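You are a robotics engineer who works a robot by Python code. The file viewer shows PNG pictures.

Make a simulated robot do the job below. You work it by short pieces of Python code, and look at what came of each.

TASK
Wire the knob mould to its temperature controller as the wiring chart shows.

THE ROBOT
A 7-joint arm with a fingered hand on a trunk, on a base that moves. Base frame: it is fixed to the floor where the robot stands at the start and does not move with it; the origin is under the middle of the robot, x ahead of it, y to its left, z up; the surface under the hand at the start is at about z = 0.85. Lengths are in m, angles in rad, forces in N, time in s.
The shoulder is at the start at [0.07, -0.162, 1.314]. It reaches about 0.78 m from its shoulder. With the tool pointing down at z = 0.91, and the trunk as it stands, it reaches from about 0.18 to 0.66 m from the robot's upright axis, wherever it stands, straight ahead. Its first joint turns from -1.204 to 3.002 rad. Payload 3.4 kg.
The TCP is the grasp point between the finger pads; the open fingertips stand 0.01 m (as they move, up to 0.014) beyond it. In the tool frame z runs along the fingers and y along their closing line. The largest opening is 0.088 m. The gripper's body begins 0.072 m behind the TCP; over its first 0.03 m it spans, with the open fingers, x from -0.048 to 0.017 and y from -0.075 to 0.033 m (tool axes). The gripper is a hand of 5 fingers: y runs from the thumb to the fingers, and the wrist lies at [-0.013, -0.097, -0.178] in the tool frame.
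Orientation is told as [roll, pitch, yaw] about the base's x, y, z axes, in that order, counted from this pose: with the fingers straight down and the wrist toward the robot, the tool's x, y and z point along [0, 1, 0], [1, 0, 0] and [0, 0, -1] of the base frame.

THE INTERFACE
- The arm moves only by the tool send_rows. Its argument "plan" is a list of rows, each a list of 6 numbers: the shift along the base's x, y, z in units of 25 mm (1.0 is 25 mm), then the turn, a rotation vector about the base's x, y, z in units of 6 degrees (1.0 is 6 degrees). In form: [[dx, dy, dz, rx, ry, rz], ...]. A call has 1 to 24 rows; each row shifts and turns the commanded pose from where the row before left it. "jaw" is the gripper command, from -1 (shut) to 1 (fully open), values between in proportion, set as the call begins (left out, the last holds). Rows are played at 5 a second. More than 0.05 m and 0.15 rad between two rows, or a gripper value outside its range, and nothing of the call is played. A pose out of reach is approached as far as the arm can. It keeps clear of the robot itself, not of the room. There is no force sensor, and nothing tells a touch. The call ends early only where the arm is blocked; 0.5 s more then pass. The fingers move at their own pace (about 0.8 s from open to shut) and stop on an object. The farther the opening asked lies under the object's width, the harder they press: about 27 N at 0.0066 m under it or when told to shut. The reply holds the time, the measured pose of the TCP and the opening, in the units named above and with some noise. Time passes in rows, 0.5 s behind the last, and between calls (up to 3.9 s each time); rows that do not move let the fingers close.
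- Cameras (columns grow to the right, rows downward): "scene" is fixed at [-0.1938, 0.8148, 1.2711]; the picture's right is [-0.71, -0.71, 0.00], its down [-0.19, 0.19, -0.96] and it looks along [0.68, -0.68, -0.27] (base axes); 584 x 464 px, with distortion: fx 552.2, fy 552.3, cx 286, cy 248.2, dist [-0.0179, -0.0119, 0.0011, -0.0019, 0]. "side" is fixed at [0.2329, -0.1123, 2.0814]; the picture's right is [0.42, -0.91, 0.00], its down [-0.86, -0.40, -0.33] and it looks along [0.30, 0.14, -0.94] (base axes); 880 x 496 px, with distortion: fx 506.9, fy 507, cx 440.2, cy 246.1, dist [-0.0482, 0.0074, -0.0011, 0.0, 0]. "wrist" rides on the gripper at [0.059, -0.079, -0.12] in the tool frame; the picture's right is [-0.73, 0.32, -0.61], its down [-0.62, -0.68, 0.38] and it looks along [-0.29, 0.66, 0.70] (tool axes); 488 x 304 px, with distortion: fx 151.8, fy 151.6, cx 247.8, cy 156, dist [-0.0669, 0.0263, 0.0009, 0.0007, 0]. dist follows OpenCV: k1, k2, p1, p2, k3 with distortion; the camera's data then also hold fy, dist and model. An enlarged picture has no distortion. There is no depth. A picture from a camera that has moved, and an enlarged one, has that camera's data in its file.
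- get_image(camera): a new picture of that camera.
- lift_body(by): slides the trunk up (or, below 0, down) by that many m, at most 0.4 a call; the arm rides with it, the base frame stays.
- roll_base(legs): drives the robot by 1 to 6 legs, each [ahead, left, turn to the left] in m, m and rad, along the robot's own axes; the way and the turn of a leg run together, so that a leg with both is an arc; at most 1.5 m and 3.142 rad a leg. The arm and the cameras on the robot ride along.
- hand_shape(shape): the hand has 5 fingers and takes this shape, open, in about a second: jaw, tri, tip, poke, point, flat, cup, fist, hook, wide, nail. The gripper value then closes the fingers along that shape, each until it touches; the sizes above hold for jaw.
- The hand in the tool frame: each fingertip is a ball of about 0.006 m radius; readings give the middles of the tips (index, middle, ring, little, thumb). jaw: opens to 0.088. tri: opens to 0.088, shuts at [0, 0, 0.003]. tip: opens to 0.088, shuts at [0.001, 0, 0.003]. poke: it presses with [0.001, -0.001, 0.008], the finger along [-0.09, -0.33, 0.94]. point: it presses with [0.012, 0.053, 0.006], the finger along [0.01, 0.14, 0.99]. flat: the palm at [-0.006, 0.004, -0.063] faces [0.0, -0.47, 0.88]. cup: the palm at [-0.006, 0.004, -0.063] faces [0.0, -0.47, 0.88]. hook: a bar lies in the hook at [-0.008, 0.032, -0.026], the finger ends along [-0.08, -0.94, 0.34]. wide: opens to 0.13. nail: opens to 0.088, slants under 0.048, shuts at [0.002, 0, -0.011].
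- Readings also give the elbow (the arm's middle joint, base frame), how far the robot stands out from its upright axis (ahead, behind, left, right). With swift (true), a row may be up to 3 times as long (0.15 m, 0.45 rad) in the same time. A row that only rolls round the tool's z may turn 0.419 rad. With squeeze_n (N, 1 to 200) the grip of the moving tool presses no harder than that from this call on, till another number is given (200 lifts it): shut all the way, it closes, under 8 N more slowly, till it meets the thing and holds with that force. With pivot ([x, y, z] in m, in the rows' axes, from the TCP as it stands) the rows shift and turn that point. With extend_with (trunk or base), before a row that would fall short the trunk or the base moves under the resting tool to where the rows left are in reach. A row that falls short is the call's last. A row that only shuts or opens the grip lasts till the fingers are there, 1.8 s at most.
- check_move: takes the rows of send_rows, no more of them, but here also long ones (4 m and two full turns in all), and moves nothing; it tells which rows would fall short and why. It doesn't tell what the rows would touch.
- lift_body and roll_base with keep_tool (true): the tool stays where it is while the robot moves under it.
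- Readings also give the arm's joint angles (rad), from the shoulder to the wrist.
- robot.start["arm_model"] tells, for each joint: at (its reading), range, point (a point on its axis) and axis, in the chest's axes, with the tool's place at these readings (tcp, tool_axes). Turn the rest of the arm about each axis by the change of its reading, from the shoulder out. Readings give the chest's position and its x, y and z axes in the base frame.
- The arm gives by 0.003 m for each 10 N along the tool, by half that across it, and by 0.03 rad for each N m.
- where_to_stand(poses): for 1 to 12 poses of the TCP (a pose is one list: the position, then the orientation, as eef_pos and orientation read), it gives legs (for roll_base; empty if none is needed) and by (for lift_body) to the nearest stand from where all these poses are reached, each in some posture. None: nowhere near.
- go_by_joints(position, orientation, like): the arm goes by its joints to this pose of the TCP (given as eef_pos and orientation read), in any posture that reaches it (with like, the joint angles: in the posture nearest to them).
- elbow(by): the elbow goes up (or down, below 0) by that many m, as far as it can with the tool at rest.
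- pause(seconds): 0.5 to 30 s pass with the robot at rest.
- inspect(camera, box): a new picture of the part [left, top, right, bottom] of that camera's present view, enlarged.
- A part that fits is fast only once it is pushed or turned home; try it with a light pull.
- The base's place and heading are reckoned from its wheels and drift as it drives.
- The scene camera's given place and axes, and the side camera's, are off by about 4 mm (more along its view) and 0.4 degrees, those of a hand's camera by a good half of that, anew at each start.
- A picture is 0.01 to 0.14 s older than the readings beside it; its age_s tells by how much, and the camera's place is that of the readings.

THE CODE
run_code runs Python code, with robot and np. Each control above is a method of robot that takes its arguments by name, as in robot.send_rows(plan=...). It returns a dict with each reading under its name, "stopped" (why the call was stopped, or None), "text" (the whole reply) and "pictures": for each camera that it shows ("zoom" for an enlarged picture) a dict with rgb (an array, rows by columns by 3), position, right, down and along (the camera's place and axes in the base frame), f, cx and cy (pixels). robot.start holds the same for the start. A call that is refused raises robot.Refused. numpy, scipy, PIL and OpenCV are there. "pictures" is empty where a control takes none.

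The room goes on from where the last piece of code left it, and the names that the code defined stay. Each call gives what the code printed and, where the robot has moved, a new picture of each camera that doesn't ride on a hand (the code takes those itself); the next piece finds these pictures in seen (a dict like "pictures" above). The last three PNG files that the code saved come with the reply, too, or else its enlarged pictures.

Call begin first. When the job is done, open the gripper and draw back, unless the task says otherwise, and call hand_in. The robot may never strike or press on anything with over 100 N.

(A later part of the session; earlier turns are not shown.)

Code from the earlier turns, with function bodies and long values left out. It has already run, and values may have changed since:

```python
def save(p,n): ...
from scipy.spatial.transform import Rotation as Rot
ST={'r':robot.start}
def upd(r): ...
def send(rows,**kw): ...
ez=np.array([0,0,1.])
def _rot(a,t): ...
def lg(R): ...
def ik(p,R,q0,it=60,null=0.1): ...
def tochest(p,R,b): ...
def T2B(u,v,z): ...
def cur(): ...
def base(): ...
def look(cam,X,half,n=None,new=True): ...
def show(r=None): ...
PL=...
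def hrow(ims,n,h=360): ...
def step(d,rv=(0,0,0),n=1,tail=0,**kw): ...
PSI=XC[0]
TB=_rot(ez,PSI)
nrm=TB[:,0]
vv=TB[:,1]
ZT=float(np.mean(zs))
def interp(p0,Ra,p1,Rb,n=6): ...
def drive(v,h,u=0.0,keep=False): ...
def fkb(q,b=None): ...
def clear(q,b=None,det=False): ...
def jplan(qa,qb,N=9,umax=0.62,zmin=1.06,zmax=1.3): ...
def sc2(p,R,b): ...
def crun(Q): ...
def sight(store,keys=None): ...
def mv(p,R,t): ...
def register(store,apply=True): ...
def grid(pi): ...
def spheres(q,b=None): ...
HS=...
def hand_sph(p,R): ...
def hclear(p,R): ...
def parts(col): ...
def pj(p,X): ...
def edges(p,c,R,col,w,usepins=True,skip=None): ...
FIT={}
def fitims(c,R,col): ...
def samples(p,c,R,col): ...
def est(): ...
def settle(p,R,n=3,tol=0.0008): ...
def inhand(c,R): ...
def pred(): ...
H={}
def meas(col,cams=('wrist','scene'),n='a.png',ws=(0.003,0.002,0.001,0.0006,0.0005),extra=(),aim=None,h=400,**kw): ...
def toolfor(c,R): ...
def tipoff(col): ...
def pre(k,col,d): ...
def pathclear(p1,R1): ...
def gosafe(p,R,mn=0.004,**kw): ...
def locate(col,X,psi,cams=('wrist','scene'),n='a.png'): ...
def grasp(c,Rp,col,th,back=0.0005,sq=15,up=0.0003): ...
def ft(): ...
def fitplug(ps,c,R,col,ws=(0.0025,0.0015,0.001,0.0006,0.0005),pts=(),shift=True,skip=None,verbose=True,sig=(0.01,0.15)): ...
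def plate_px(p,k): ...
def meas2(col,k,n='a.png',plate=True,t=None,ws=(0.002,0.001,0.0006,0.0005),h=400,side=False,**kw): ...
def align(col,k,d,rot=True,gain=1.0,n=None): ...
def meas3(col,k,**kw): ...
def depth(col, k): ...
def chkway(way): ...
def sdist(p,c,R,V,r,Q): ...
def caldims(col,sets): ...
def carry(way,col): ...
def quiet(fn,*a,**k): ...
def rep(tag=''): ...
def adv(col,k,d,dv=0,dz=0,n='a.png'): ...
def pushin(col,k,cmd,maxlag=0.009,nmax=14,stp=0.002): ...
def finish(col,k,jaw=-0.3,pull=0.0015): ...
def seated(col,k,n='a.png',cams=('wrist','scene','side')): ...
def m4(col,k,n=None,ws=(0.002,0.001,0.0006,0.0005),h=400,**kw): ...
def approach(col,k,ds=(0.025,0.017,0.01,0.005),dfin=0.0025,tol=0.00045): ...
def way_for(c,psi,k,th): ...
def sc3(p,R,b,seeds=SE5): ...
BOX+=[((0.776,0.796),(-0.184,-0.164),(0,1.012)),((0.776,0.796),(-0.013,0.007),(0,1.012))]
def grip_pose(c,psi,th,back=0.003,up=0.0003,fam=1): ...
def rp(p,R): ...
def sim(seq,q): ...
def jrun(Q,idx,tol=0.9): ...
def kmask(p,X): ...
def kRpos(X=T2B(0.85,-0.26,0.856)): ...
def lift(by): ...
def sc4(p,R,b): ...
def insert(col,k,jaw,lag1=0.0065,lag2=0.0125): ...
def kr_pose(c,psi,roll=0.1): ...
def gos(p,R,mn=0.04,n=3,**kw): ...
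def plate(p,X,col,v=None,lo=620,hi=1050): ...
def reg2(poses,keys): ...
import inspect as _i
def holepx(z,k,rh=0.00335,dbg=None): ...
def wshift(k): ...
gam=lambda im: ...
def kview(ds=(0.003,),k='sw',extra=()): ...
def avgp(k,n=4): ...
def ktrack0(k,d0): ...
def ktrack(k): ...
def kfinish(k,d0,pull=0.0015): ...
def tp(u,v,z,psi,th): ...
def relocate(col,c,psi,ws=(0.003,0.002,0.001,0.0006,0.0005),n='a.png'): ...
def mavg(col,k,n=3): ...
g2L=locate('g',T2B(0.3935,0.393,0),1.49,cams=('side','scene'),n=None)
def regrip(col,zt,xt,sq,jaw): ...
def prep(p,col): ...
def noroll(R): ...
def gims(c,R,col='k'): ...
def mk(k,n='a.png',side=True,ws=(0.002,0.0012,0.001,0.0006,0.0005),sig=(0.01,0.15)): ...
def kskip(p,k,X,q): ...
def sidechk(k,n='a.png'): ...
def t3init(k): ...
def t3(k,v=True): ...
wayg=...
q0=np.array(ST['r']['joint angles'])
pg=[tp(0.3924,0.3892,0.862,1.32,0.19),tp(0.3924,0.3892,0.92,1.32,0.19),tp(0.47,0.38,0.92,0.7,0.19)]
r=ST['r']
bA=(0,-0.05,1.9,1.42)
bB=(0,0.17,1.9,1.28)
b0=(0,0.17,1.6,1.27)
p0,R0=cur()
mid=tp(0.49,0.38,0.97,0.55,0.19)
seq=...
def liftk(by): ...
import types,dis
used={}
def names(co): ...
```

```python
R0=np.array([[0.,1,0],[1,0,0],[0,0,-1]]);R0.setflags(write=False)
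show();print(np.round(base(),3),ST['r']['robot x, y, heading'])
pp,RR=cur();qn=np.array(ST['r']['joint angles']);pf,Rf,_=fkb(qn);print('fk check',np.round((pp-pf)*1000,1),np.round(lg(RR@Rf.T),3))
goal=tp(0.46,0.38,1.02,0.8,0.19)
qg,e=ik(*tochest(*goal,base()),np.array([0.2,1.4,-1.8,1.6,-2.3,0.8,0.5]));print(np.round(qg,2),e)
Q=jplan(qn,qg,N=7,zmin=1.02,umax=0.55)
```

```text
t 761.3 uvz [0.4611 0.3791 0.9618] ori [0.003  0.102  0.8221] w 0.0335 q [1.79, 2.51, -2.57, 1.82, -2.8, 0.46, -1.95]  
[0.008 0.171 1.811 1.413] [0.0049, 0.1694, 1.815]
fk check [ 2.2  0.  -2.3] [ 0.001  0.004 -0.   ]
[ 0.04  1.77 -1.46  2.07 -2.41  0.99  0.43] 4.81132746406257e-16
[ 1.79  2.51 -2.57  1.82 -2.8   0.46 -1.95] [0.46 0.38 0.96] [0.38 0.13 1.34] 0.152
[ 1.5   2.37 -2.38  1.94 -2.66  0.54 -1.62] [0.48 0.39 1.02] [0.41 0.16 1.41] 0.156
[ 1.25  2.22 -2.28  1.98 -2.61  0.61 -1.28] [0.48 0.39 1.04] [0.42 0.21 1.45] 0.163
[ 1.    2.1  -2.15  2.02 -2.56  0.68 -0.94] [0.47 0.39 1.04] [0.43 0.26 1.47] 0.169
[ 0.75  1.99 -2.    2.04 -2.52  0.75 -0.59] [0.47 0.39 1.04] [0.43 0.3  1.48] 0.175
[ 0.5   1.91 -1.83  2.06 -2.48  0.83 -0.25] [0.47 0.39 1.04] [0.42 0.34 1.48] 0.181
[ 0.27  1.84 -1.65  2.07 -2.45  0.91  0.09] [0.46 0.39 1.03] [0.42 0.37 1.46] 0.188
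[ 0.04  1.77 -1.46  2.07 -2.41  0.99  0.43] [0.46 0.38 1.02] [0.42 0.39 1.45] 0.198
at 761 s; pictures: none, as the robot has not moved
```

```python
step([0,0,0.05],n=3)
ok=jrun(Q,[2,4,6,7]);print(ok)
```

```text
t 763.7 uvz [0.4747 0.3934 1.0383] ori [-0.005   0.21    0.4131] w 0.0335 q [1.24, 2.22, -2.29, 1.99, -2.64, 0.6, -1.24]  
t 765.1 uvz [0.4722 0.3918 1.0461] ori [-0.073   0.173  -0.0539] w 0.0335 q [0.74, 2.0, -1.99, 2.05, -2.52, 0.76, -0.59]  
t 766.6 uvz [0.4644 0.3857 1.0312] ori [ 0.053   0.041  -0.5279] w 0.0335 q [0.26, 1.85, -1.64, 2.09, -2.45, 0.92, 0.1]  
t 767.6 uvz [0.4615 0.3805 1.021 ] ori [ 0.192  -0.003  -0.7729] w 0.0335 q [0.09, 1.77, -1.49, 2.08, -2.42, 1.01, 0.43]  
True
at 768 s; pictures: scene, side
```

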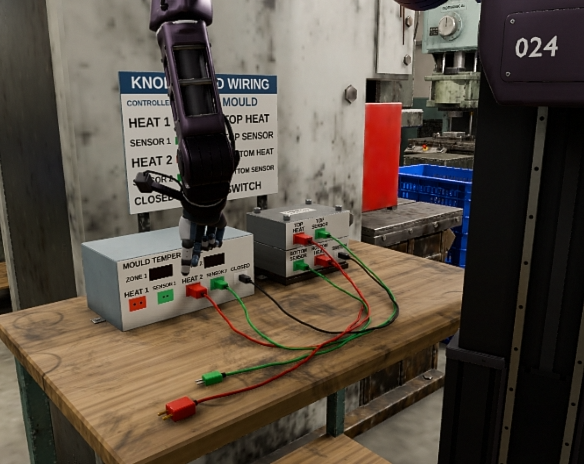

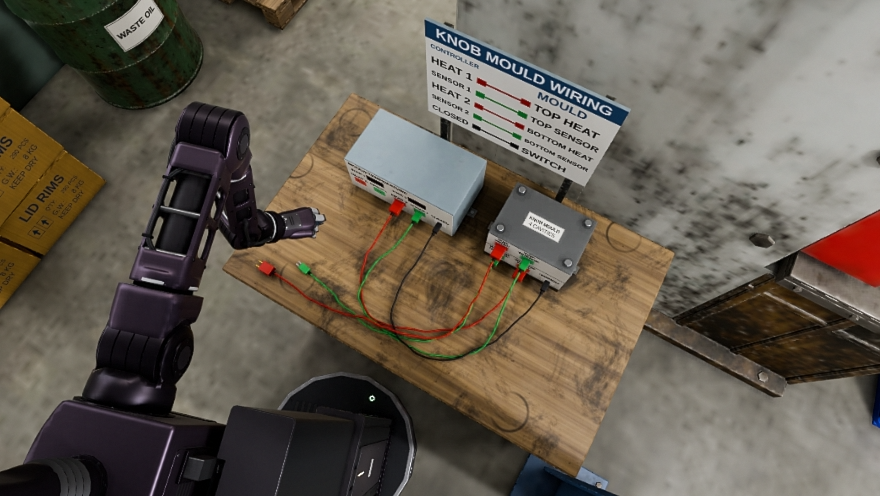

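```python
gos(*tp(0.45,0.38,0.96,0.9,0.19))
drive(-0.04,1.9,u=-0.005,keep=True);show()
reg2([tp(0.47,0.37,0.95,0.8,0.19),tp(0.45,0.33,0.94,0.75,0.19),tp(0.45,0.42,0.94,0.95,0.19)],['h1','s1']);show()
```

```text
t 769.6 uvz [0.4488 0.3788 0.959 ] ori [ 0.186  -0.003  -0.6699] w 0.0335 q [0.06, 1.56, -1.52, 1.94, -2.56, 1.05, 0.47]  
clear 0.15 elbow [0.414  0.3917 1.3834]
base uv [-0.0056 -0.0375  0.    ] (np.float64(1.9077485859321826), np.float64(1.4144368340582658))
t 775.5 uvz [0.4477 0.3797 0.9583] ori [ 0.186   0.001  -0.6649] w 0.0335 q [0.3, 1.41, -1.24, 1.4, -2.13, 1.18, -0.19]  
[('h1', 803), ('s1', 787)]
[('h1', 804), ('s1', 788)]
[('h1', 808), ('s1', 785)]
drift uvz [-0.0027  0.0012  0.002 ] yaw 0.0035 rms 0.63 6
t 778.6 uvz [0.4451 0.4202 0.9423] ori [ 0.19   -0.002  -0.6144] w 0.0335 q [0.38, 1.27, -1.21, 1.18, -2.16, 1.18, -0.34]
at 779 s; pictures: scene, side, 2070_zoom.png, 2074_zoom.png, 2075_zoom.png
```

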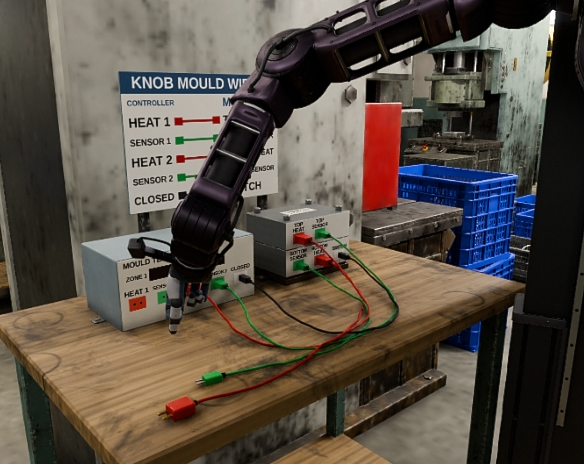

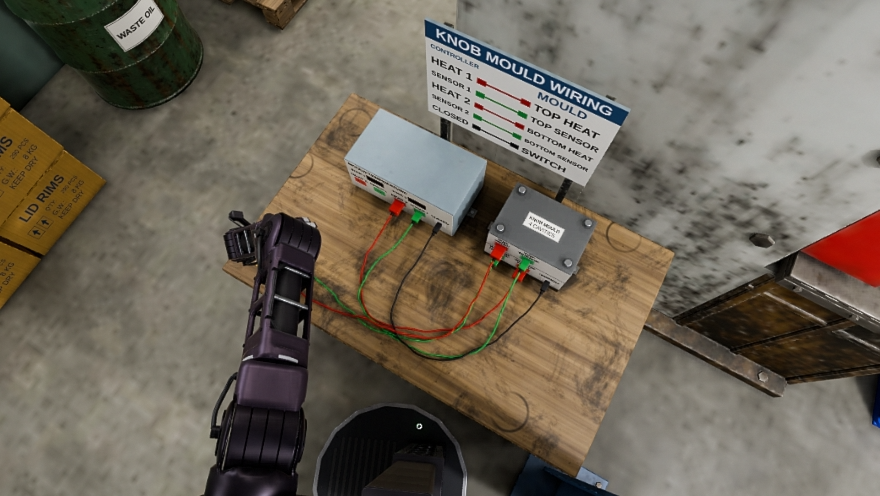

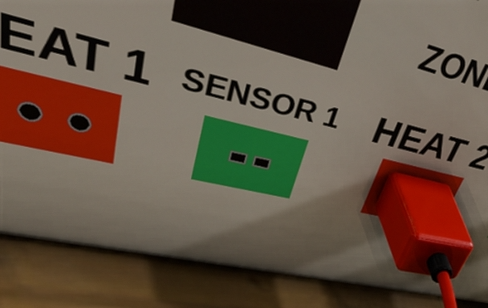

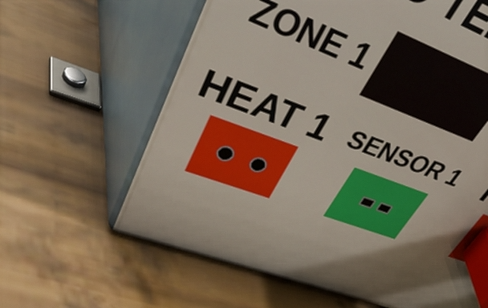

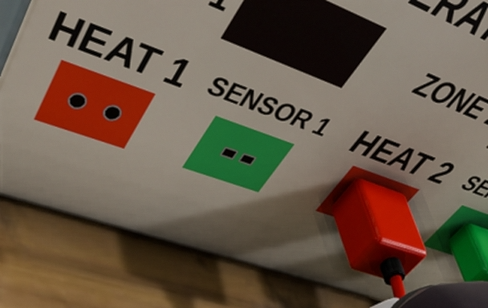

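```python
c,Rp,psi=g2L
p,R=grip_pose(c,psi,0.19,0.0015,0.035)
print(chkway([(p+[0,0,0.03],R),(p-[0,0,0.036],R)]))
gos(p+[0,0,0.02],R,jaw=-0.2);gosafe(p,R);show()
c,Rp,psi=relocate('g',c,psi,ws=(0.003,0.002,0.0015,0.001,0.0006,0.0005))
```

```text
n/leg 12 every row is in reach
True
t 781.2 uvz [0.3914 0.3876 0.9156] ori [ 0.189   0.002  -0.2534] w 0.0335 q [0.27, 1.3, -1.3, 1.49, -2.5, 1.12, -0.18]  
clear 0.106 elbow [0.3584 0.2445 1.3146]
t 781.7 uvz [0.3933 0.3872 0.8955] ori [ 0.181  -0.005  -0.2534] w 0.0335 q [0.27, 1.23, -1.3, 1.4, -2.51, 1.09, -0.2]  
plug uvz [0.3909 0.3903 0.8568] rpy [ 0.055 -0.005  1.378] n [(44, 66), (52, 62)] med 0.085 along 0.4 perp [ 0.2  0.3 -0. ]
at 782 s; pictures: scene, side, a.png
```

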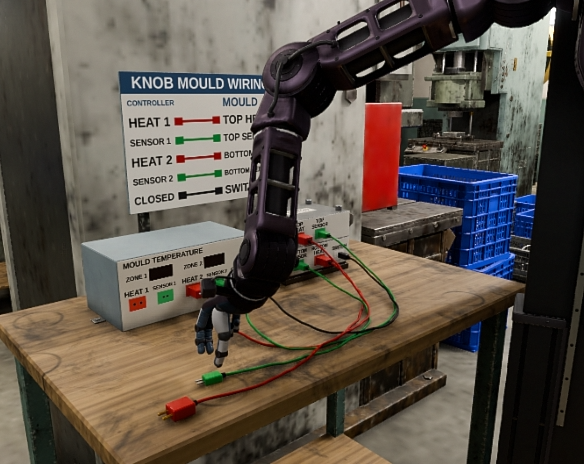

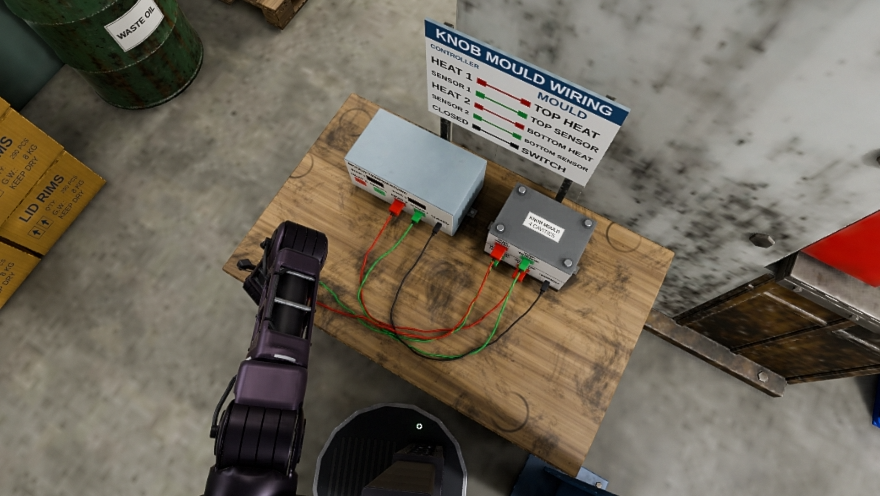

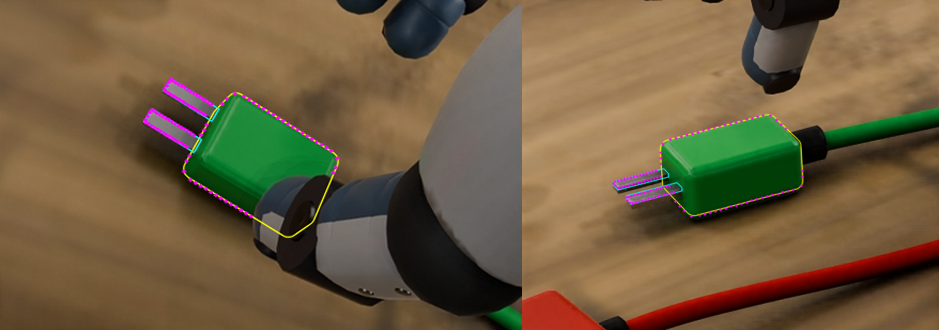

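```python
def grasp2(c,Rp,col,th,xt,sq,back=0.0015,up=0.0012):
    psi=np.arctan2(Rp[1,0],Rp[0,0]);p,R=grip_pose(c-FIT['sh']*[.5,.5,0],psi,th,back,up)
    gosafe(p+[0,0,0.02],R);gosafe(p+[0,0,0.004],R,step=0.008);settle(p+[0,0,0.001],R)
    for i in range(3):
        cc,RR=quiet(fitplug,[look('wrist',c,46),look('scene',c,30)],c,Rp,col,ws=(0.003,0.002,0.001,0.0006,0.0005),sig=(0.005,0.06))
        x,Rh=inhand(cc-FIT['sh'],RR);dx=x-np.array(xt)
        if np.abs(dx).max()<0.0008 or i==2:break
        dw=cur()[1]@dx;dw[2]=max(dw[2],-0.003);step(dw*0.85,tail=2)
    show();H['x'],H['R']=x,Rh
    return fitims(cc,RR,col)
ims=grasp2(c,Rp,'g',0.19,[0.0015,-0.001,0.0058],10)
hrow(ims+[look('scene',c,22)['rgb']],'a.png',380)
```

```text
settle err [-0.5  0.  -0.4]
in hand [ 1.3 -0.9  7.7] [-3.085 -0.185  0.003]
in hand [ 3.5 -0.1  5.2] [-3.08  -0.183 -0.   ]
in hand [ 0.7 -0.7  5.9] [-3.084 -0.179  0.   ]
t 786.1 uvz [0.3913 0.3889 0.8626] ori [ 0.188  -0.006  -0.2734] w 0.0334 q [0.27, 1.12, -1.3, 1.23, -2.51, 1.04, -0.22]
at 786 s; pictures: scene, side, a.png
```

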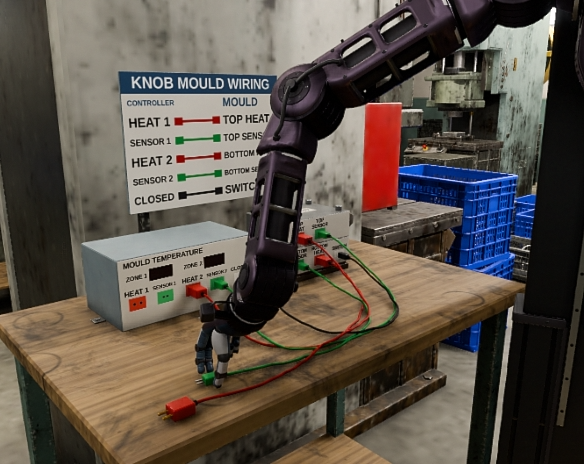

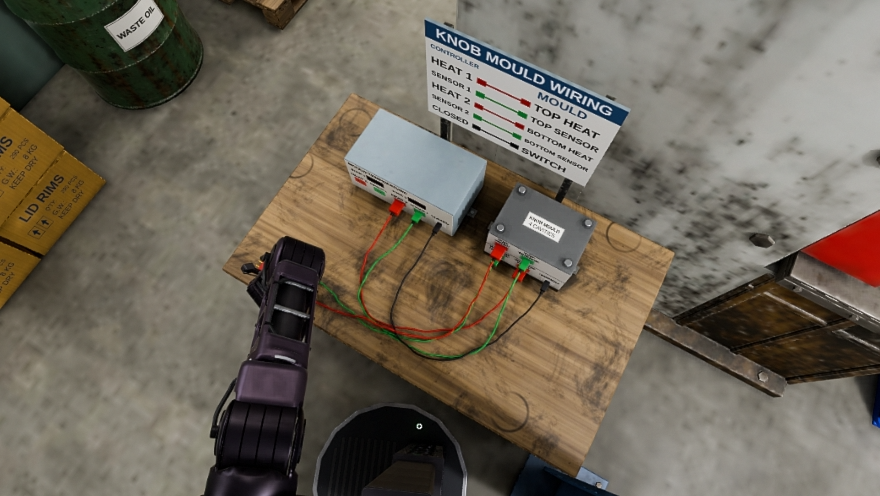

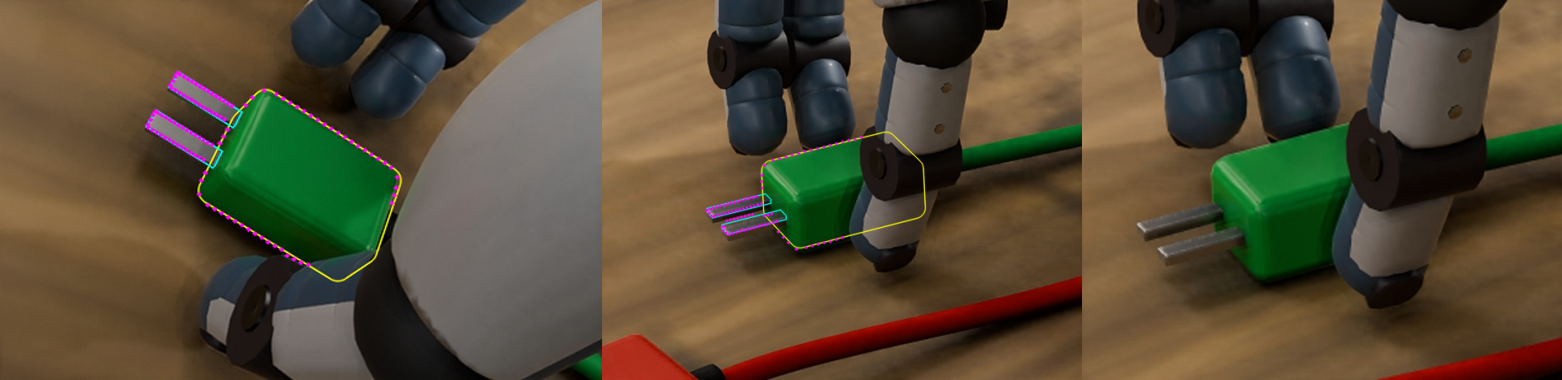

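```python
send([[0]*6]*2,jaw=-1,squeeze_n=10);ft()
step([0,0,0.010],n=2,tail=2);ft();meas('g',n=None)
robot.pause(seconds=4);send([[0]*6]);ft()
meas('g')
```

```text
w 0.0134 [[7.2, 13.8, 3.0], [-8.4, 13.3, 2.9], [-0.1, -11.6, 3.6]]
w 0.0122 [[7.2, 13.8, 3.0], [-8.4, 13.3, 2.9], [-0.1, -11.6, 3.6]]
plug uvz [0.3935 0.3899 0.8655] rpy [-0.012 -0.023  1.311] n [(36, 64), (34, 62)] med 0.09 along -0.9 perp [-0.8 -1.4  0.1]
in hand [-0.2  0.8  6.7] [ 3.118 -0.168  0.069]
w 0.0122 [[7.2, 13.8, 3.0], [-7.4, 13.0, 3.7], [-0.1, -11.6, 3.6]]
plug uvz [0.3934 0.3898 0.8654] rpy [-0.019 -0.018  1.325] n [(36, 64), (35, 62)] med 0.09 along -0.9 perp [-0.8 -1.4  0.1]
in hand [-0.4  0.8  6.7] [ 3.113 -0.174  0.056]
at 793 s; pictures: scene, side, a.png
```

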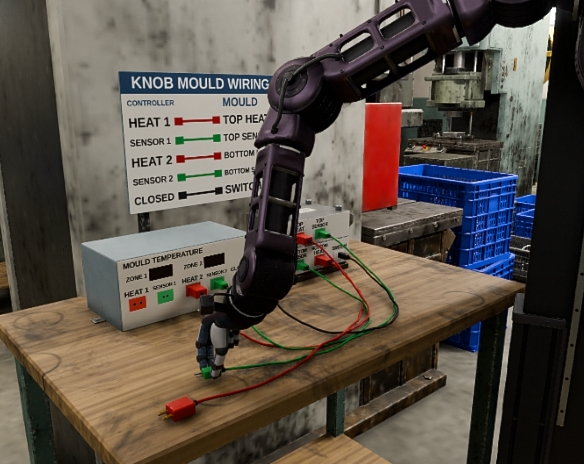

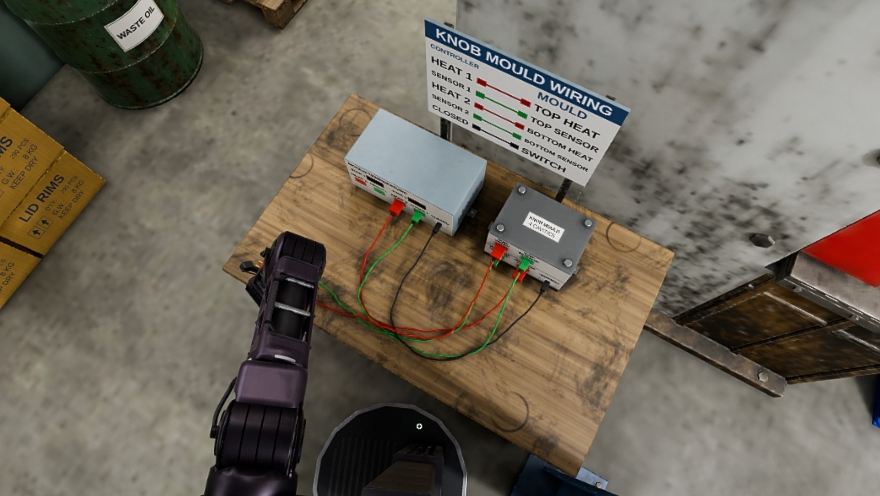

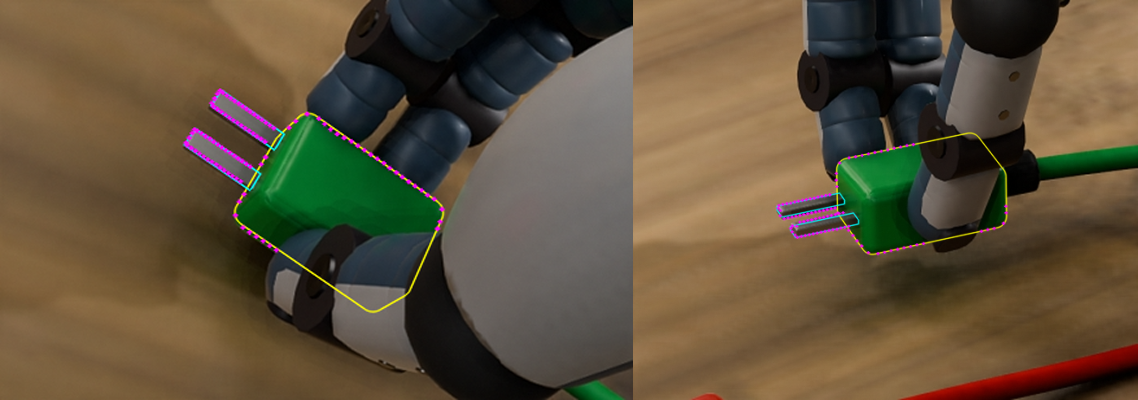

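```python
w1=[(T2B(0.42,0.385,0.905),1.1),(T2B(0.47,0.37,0.915),0.7)]
print(chkway([toolfor(c_,_rot(ez,s_)) for c_,s_ in w1]))
ok=carry(w1,'g')
if ok:
    drive(0.17,1.9,u=-0.003,keep=True);show();ft()
    liftk(1.29-base()[3]);show();ft()
    meas('g')
```

```text
n/leg 12 every row is in reach
True
t 794.3 uvz [0.4196 0.3865 0.9121] ori [ 0.177   0.019  -0.4194] w 0.0122 q [0.27, 1.29, -1.26, 1.36, -2.34, 1.08, -0.22]  
w 0.0122 [[7.2, 13.8, 3.0], [-7.4, 13.0, 3.7], [-0.1, -11.6, 3.6]]
t 795.9 uvz [0.4675 0.3698 0.9213] ori [ 0.172   0.021  -0.8104] w 0.0122 q [0.26, 1.28, -1.2, 1.13, -2.01, 1.1, -0.26]  
w 0.0122 [[7.2, 13.8, 3.0], [-7.4, 13.0, 3.7], [-0.1, -11.6, 3.6]]
base uv [-0.0054  0.1727  0.    ] (np.float64(1.9053935140546396), np.float64(1.417486003945675))
t 801.1 uvz [0.4655 0.3726 0.9227] ori [ 0.173   0.02   -0.8154] w 0.0122 q [-0.17, 1.47, -1.41, 1.7, -2.44, 0.8, 0.55]  
w 0.0122 [[7.2, 13.8, 3.0], [-7.4, 13.0, 3.7], [-0.1, -11.6, 3.6]]
t 803.5 uvz [0.4647 0.3733 0.9228] ori [ 0.173   0.022  -0.8154] w 0.0122 q [-0.2, 1.89, -1.46, 2.1, -2.47, 0.73, 0.64]  
w 0.0122 [[7.2, 13.8, 3.0], [-7.4, 13.0, 3.7], [-0.1, -11.6, 3.6]]
plug uvz [0.4664 0.3709 0.9165] rpy [ 0.045 -0.007  0.787] n [(37, 64), (34, 55)] med 0.082 along -1.0 perp [-0.3 -0.8  0.4]
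in hand [-1.7  2.9  6. ] [-3.127 -0.165  0.047]
at 804 s; pictures: scene, side, a.png
```

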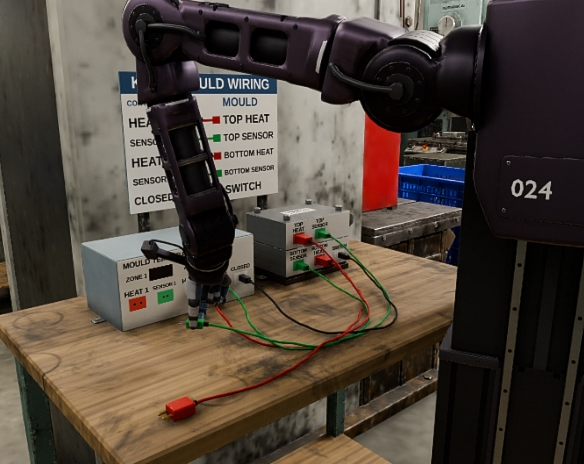

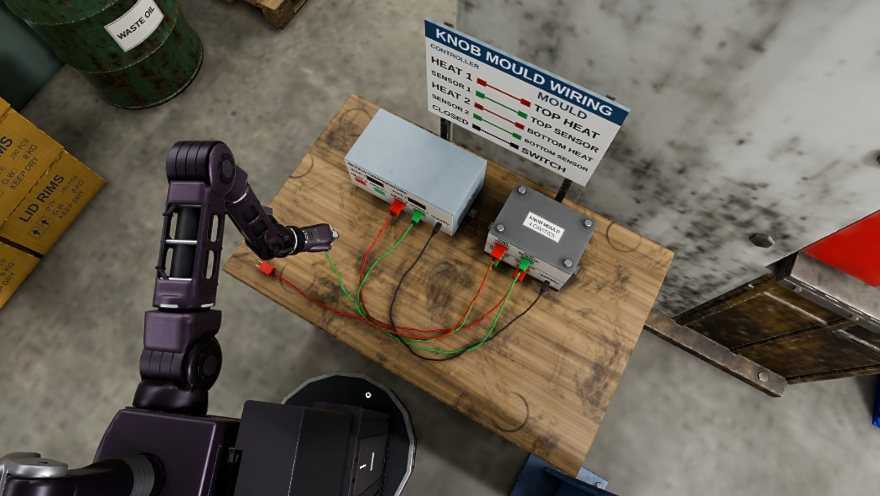

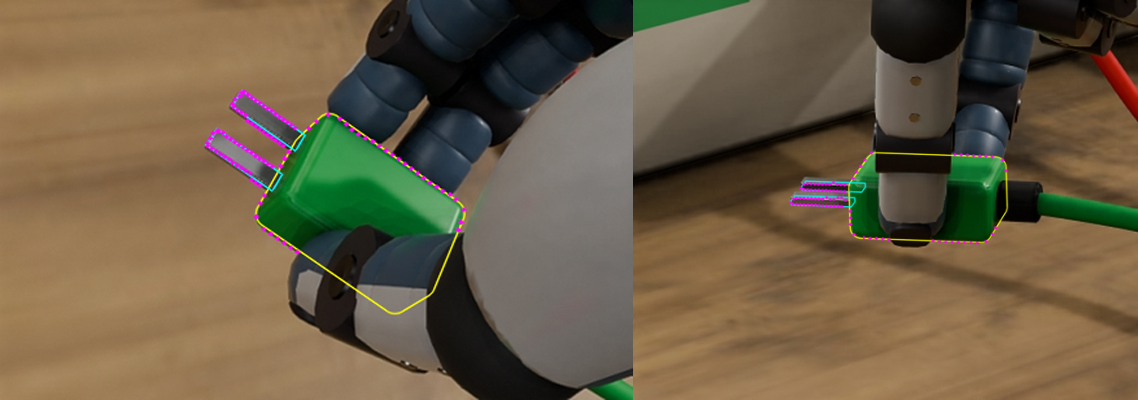

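```python
H['x']=np.array([-0.0003,0.0006,0.0064])
w2=[(T2B(0.49,0.36,0.92),0.5),(T2B(0.52,0.34,0.92),0.25),(T2B(0.55,0.33,0.91),0.05)]
tgt=pre('s1','g',0.035)
print(chkway([toolfor(c_,_rot(ez,s_)) for c_,s_ in w2]+[toolfor(tgt,TB),toolfor(pre('s1','g',-0.02),TB)]),hclear(*toolfor(pre('s1','g',-0.013),TB)))
reg2([toolfor(c_,_rot(ez,s_)) for c_,s_ in w2],['h1','s1']);ft()
ok=carry([(tgt,PSI)],'g')
TS=[];m4('g','s1',n='a.png')
```

```text
n/leg 4 every row is in reach
True [0.063 0.038 0.013 0.008 0.033]
[('h1', 843), ('s1', 825)]
[('h1', 870), ('s1', 841)]
[('h1', 897), ('s1', 858)]
drift uvz [ 0.0036 -0.0026 -0.0007] yaw -0.0007 rms 0.68 6
w 0.0115 [[6.8, 13.2, 3.0], [-7.4, 13.0, 3.7], [0.1, -12.1, 2.9]]
t 808.5 uvz [0.592  0.3234 0.9045] ori [ 0.168  -0.02   -1.6031] w 0.0115 q [-0.12, 1.69, -1.7, 1.28, -0.77, 0.66, -0.5]  
w 0.0115 [[6.8, 13.2, 3.0], [-7.4, 13.0, 3.7], [0.1, -12.1, 2.9]]
 tip [-37.37   0.46   0.7 ] rot [-0.015 -0.043  0.007] hand [-0.5  1.8  5.4] n [(36, 64), (36, 7)] t [-0.5  1.3 -0.9] perp [-0.  -0.1  0. ]
at 809 s; pictures: scene, side, a.png
```

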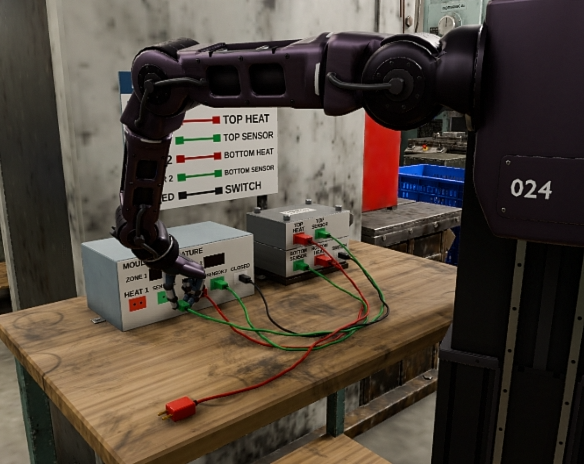

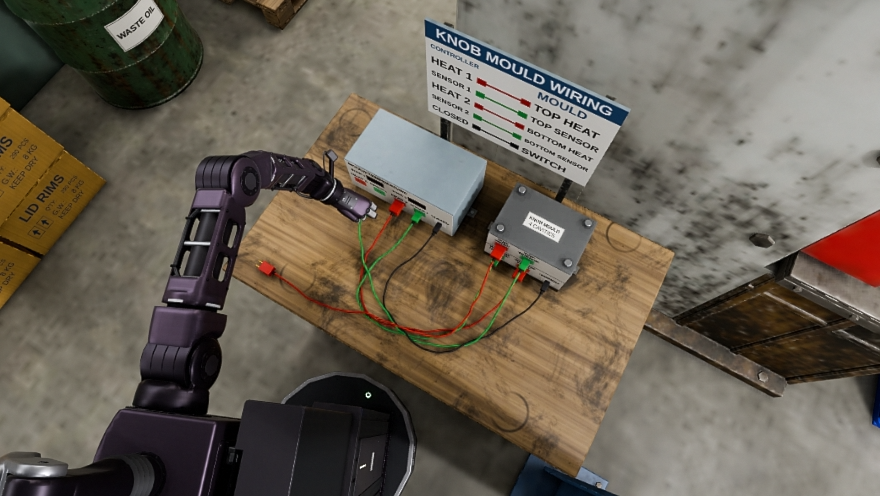

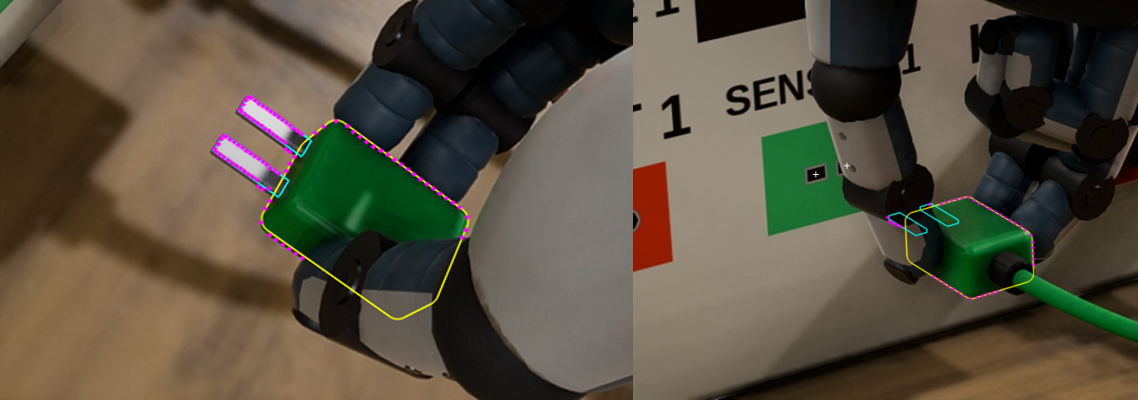

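```python
approach('g','s1');show();ft()
p,R=cur();print(hclear(p+0.016*nrm,R));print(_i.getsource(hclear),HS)
```

```text
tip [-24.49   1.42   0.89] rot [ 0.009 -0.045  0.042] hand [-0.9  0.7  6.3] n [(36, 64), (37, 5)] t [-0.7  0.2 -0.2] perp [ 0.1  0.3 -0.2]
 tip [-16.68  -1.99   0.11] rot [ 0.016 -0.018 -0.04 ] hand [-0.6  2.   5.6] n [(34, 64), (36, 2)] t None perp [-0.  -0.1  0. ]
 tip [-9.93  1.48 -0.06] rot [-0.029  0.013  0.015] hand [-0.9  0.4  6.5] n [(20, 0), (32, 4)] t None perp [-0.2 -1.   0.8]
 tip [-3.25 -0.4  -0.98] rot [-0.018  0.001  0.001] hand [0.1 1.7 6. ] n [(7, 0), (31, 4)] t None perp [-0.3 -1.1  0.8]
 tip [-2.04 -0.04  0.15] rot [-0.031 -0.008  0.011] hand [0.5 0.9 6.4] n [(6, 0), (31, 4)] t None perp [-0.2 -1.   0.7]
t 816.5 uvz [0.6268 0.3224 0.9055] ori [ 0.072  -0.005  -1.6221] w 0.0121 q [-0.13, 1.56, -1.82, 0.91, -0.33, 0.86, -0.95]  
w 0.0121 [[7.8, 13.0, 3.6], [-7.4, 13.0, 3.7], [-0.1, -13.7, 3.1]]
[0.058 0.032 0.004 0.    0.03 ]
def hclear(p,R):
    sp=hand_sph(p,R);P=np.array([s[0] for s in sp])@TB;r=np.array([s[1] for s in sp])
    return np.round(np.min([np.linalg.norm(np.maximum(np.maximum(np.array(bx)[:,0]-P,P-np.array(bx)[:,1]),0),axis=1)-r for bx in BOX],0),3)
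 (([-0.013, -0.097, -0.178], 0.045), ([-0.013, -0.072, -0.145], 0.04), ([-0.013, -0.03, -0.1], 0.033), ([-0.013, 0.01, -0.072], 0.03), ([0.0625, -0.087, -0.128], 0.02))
at 817 s; pictures: scene, side, a.png
```

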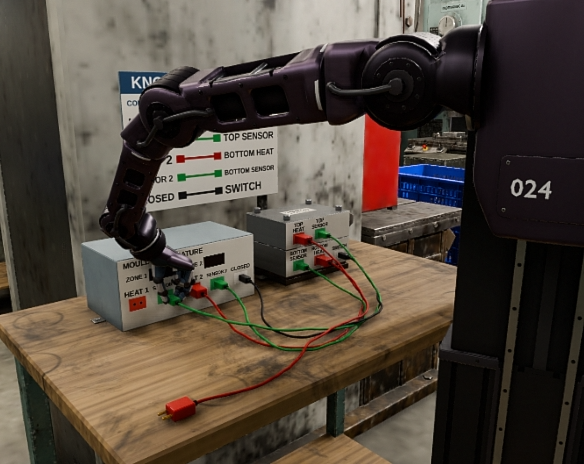

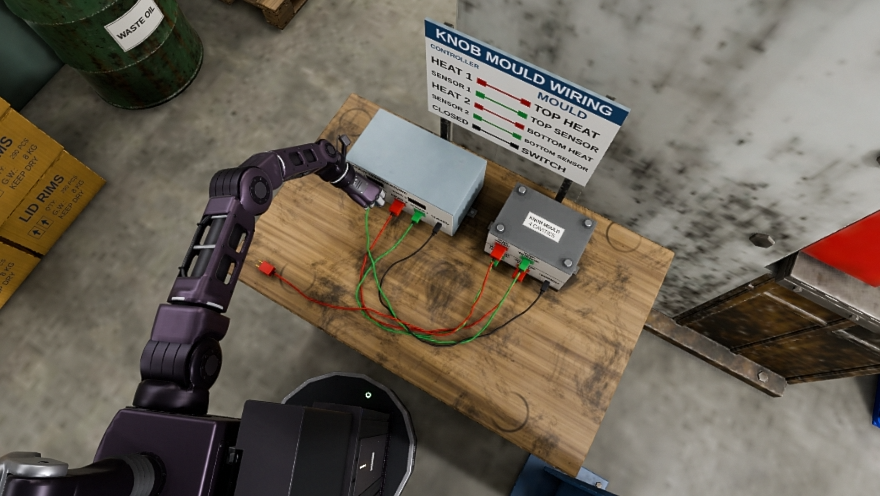

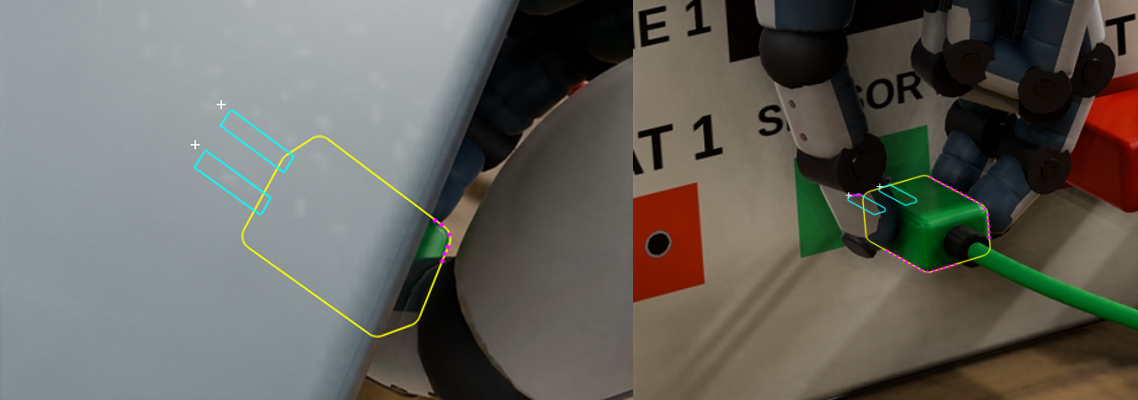

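```python
step(-0.03*nrm,n=4,tail=1)
p,R=cur();tipw=p+R@H['x']
step(np.zeros(3),rv=-0.09*vv*1.0,n=2,tail=2);show();ft()
TS=[];m4('g','s1',n='a.png');print(np.round(Rot.from_matrix(H['R']).as_euler('xyz'),3))
save(look('scene',T2B(0.48,0.25,ZT+0.02),90),'b.png')
```

```text
t 818.9 uvz [0.5968 0.3235 0.9059] ori [ 0.163  -0.001  -1.6221] w 0.0121 q [-0.13, 1.68, -1.71, 1.24, -0.68, 0.66, -0.57]  
w 0.0121 [[7.8, 13.0, 3.6], [-7.4, 13.0, 3.7], [-0.1, -13.7, 3.1]]
 tip [-32.9    0.51   4.1 ] rot [ 0.024 -0.109  0.002] hand [-0.2  0.2  6. ] n [(37, 64), (38, 3)] t [-1.  -0.2 -0.1] perp [-0.1 -0.3  0.2]
[-3.12  -0.054  0.026]
at 819 s; pictures: scene, side, a.png, b.png
```

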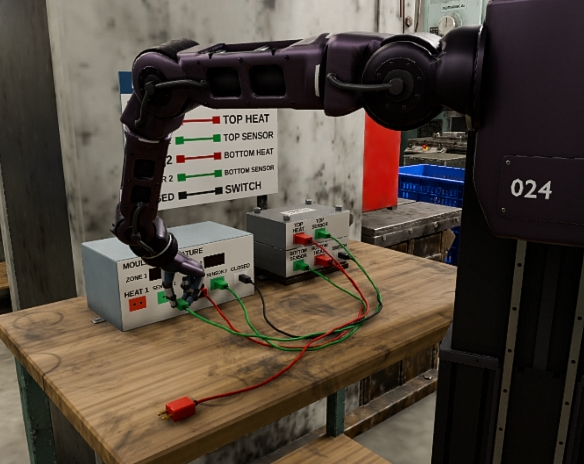

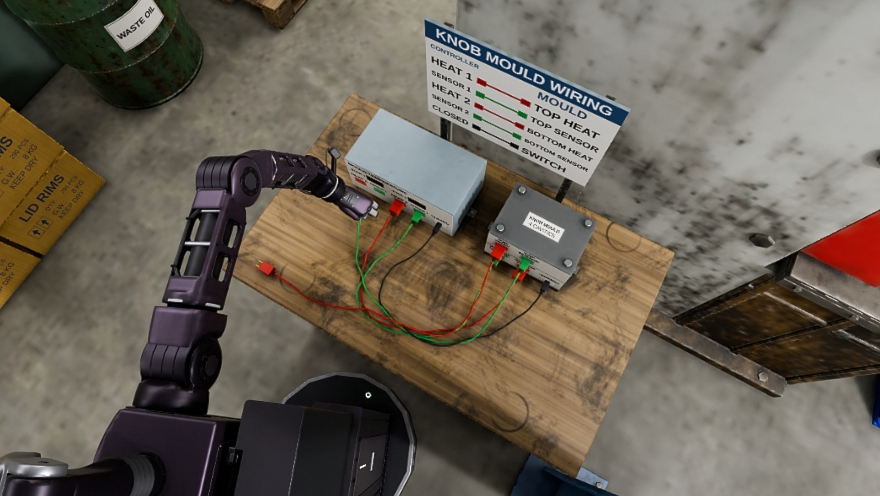

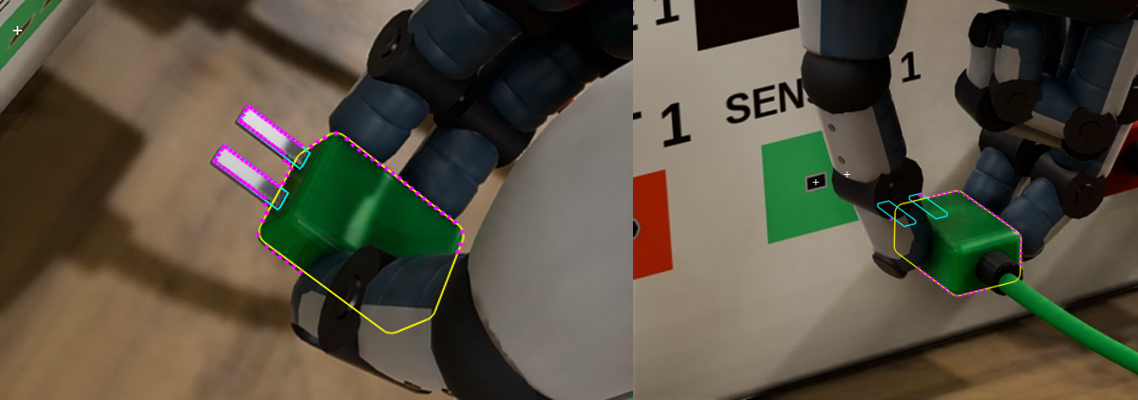

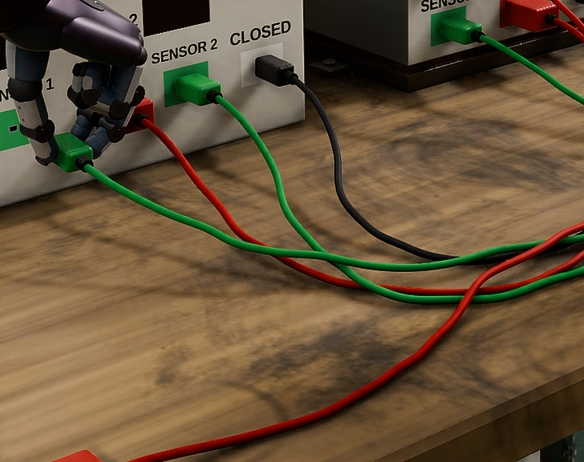

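```python
c_,R_=H['c'],H['Rw']
pd,Rd=toolfor(T2B(0.572,0.33,ZT+0.0062+0.015),_rot(ez,0.05)@_rot(np.array([0,1.,0]),-0.04))
gosafe(pd,Rd,step=0.012);show()
c_,R_=meas('g',n=None)
dz=c_[2]-(ZT+PL['g']['d'][2]/2)-0.0005
step([0,0,-dz],n=3,tail=2);show()
c_,R_=pred()
send([[0]*6]*3,jaw=-0.2)
step([0,0,0.03],n=3,tail=3)
c,Rp,psi=relocate('g',c_,np.arctan2(R_[1,0],R_[0,0]),ws=(0.005,0.004,0.003,0.002,0.001,0.0006,0.0005))
```

```text
t 820.0 uvz [0.5728 0.3311 0.8769] ori [ 0.097  -0.024  -1.4991] w 0.0124 q [-0.12, 1.64, -1.64, 1.28, -0.88, 0.65, -0.5]  
plug uvz [0.5738 0.3296 0.8702] rpy [-0.011 -0.04   0.078] n [(35, 62), (38, 7)] med 0.087 along -0.1 perp [ 0.   0.1 -0. ]
in hand [0.  1.5 6.8] [-3.136 -0.059  0.073]
t 821.1 uvz [0.5704 0.3298 0.8634] ori [ 0.097  -0.024  -1.4991] w 0.0125 q [-0.12, 1.6, -1.63, 1.25, -0.89, 0.65, -0.48]  
plug uvz [0.5715 0.3322 0.8556] rpy [ 0.02  -0.005  0.273] n [(45, 64), (47, 28)] med 0.074 along -0.0 perp [ 0.   0.1 -0. ]
at 824 s; pictures: scene, side, a.png
```

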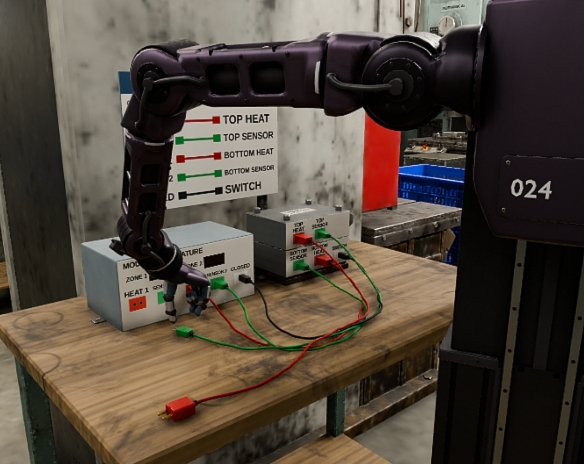

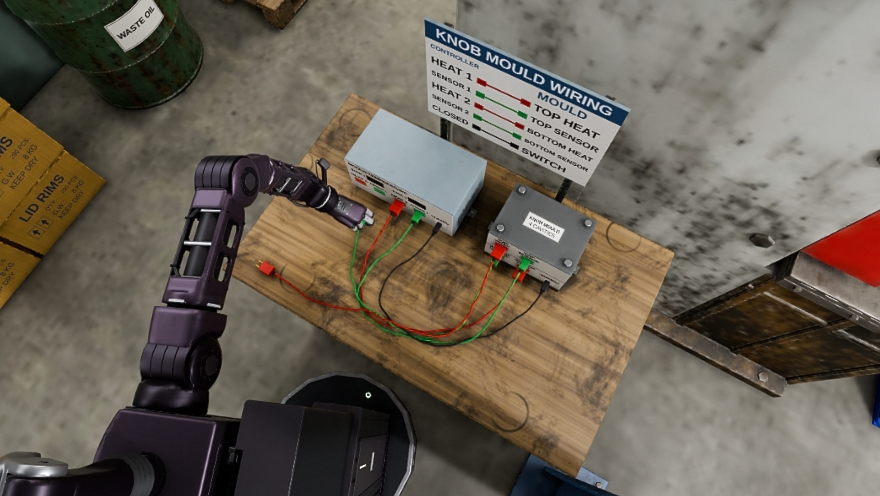

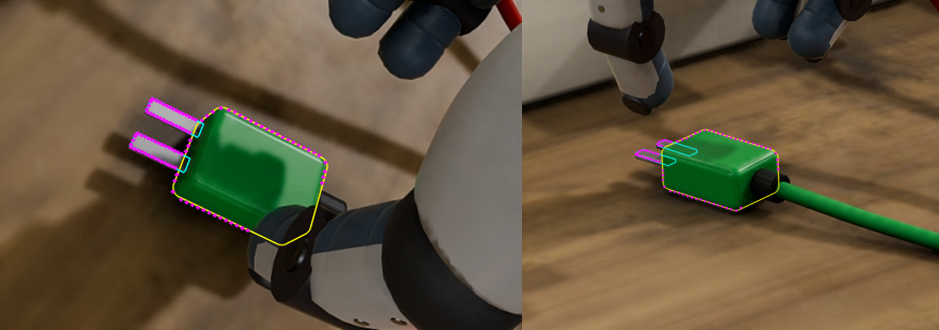

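```python
ims=grasp2(c,Rp,'g',0.25,[0.0014,-0.0008,0.0057],12,up=0.0)
send([[0]*6]*2,jaw=-1,squeeze_n=12);ft()
step([0,0,0.010],n=2,tail=2);ft();meas('g',n=None)
robot.pause(seconds=3);send([[0]*6]);ft()
meas('g')
```

```text
settle err [-0.7 -0.3  0.2]
in hand [0.3 0.6 7.2] [-3.086 -0.25   0.015]
in hand [ 0.5 -3.6  7. ] [-3.095 -0.265  0.024]
in hand [2.  1.8 7.9] [-3.092 -0.258  0.021]
t 829.2 uvz [0.5685 0.3324 0.8621] ori [ 0.244  -0.006  -1.3671] w 0.0366 q [-0.23, 1.63, -1.52, 1.44, -1.47, 0.5, 0.08]  
w 0.0132 [[8.1, 11.3, 3.8], [-7.4, 12.8, 2.7], [-0.6, -13.8, 2.6]]
w 0.0126 [[6.6, 10.5, 3.4], [-7.4, 12.8, 2.7], [-0.6, -13.8, 2.6]]
plug uvz [0.5719 0.3341 0.8643] rpy [ 0.036 -0.037  0.347] n [(38, 63), (31, 21)] med 0.087 along -2.0 perp [ 0.1  0.3 -0.2]
in hand [ 2.5 -0.9  6.6] [-3.088 -0.207 -0.07 ]
w 0.0128 [[6.6, 10.5, 3.4], [-7.4, 12.8, 2.7], [0.0, -15.0, 2.7]]
plug uvz [0.5717 0.3345 0.8641] rpy [ 0.015 -0.031  0.335] n [(37, 64), (29, 22)] med 0.082 along -1.8 perp [ 0.1  0.3 -0.2]
in hand [ 2.5 -1.3  6.6] [-3.112 -0.212 -0.058]
at 835 s; pictures: scene, side, a.png
```

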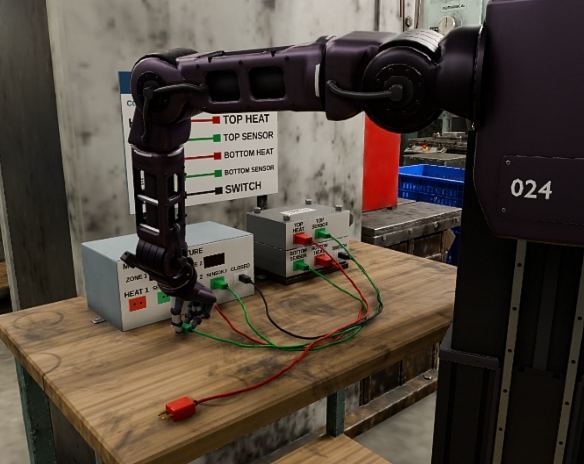

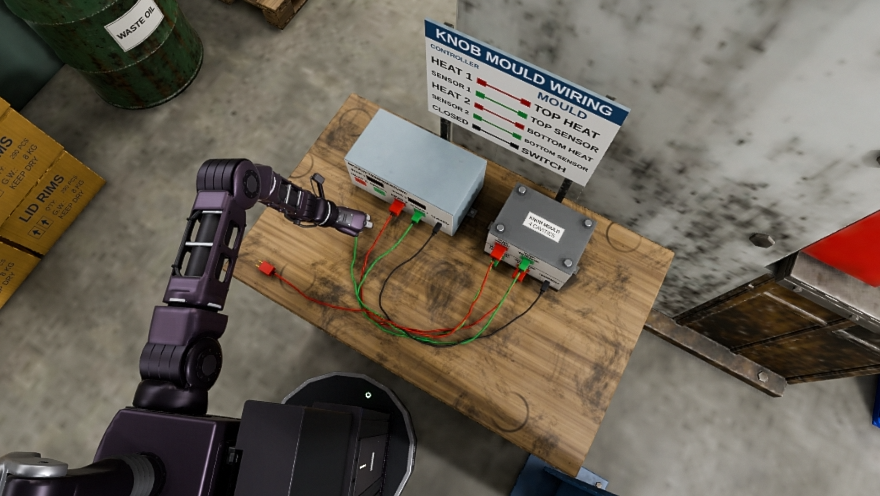

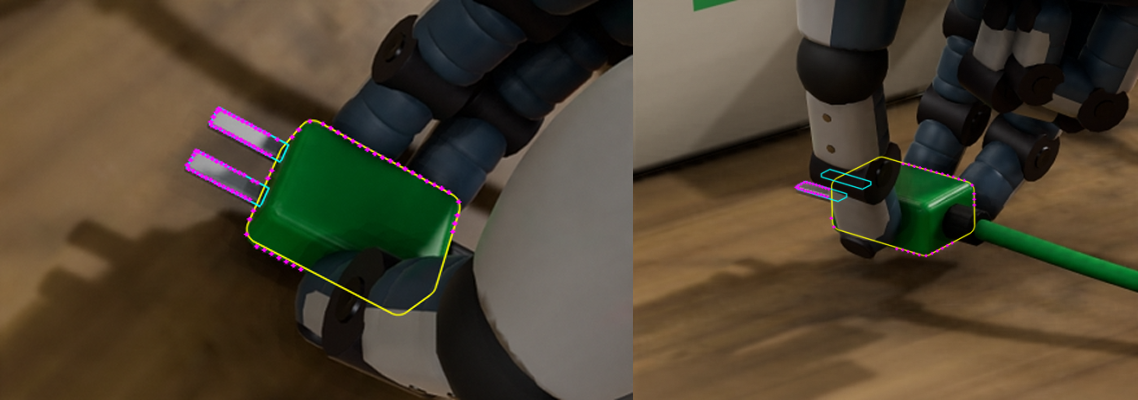

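```python
ok=carry([(T2B(0.578,0.328,0.89),0.05),(pre('s1','g',0.03),PSI)],'g')
TS=[];m4('g','s1');print(np.round(Rot.from_matrix(H['R']).as_euler('xyz'),3))
align('g','s1',0.02,rot=True);m4('g','s1',n='a.png');print(np.round(Rot.from_matrix(H['R']).as_euler('xyz'),3));show()
p,R=cur();print(hclear(p+(0.013-H['e'][0])*nrm,R))
```

```text
t 836.3 uvz [0.5753 0.3254 0.8953] ori [ 0.219  -0.023  -1.5751] w 0.0128 q [-0.2, 1.7, -1.58, 1.4, -1.0, 0.59, -0.24]  
w 0.0128 [[7.1, 11.7, 2.5], [-7.4, 12.8, 2.7], [0.0, -15.0, 2.7]]
t 837.1 uvz [0.5929 0.3215 0.9049] ori [ 0.208  -0.016  -1.7031] w 0.0128 q [-0.16, 1.68, -1.66, 1.24, -0.7, 0.7, -0.46]  
w 0.0128 [[7.1, 11.7, 2.5], [-7.4, 12.8, 2.7], [0.0, -15.0, 2.7]]
 tip [-31.51   0.65   1.51] rot [ 0.001 -0.002  0.007] hand [ 4.6 -0.8  5.1] n [(38, 66), (32, 0)] t [-0.7  1.1 -0.8] perp [ 0.   0.1 -0. ]
[-3.112 -0.205 -0.062]
 tip [-20.57   0.53  -0.44] rot [ 0.002  0.01  -0.006] hand [ 3.  -0.5  5.1] n [(39, 66), (34, 0)] t [-0.4  0.7 -0.4] perp [ 0.   0.2 -0.1]
[-3.11  -0.214 -0.058]
t 838.2 uvz [0.6051 0.3224 0.9033] ori [ 0.205  -0.018  -1.7111] w 0.0128 q [-0.16, 1.64, -1.68, 1.15, -0.63, 0.74, -0.53]  
[0.06  0.037 0.016 0.014 0.033]
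at 838 s; pictures: scene, side, a.png
```

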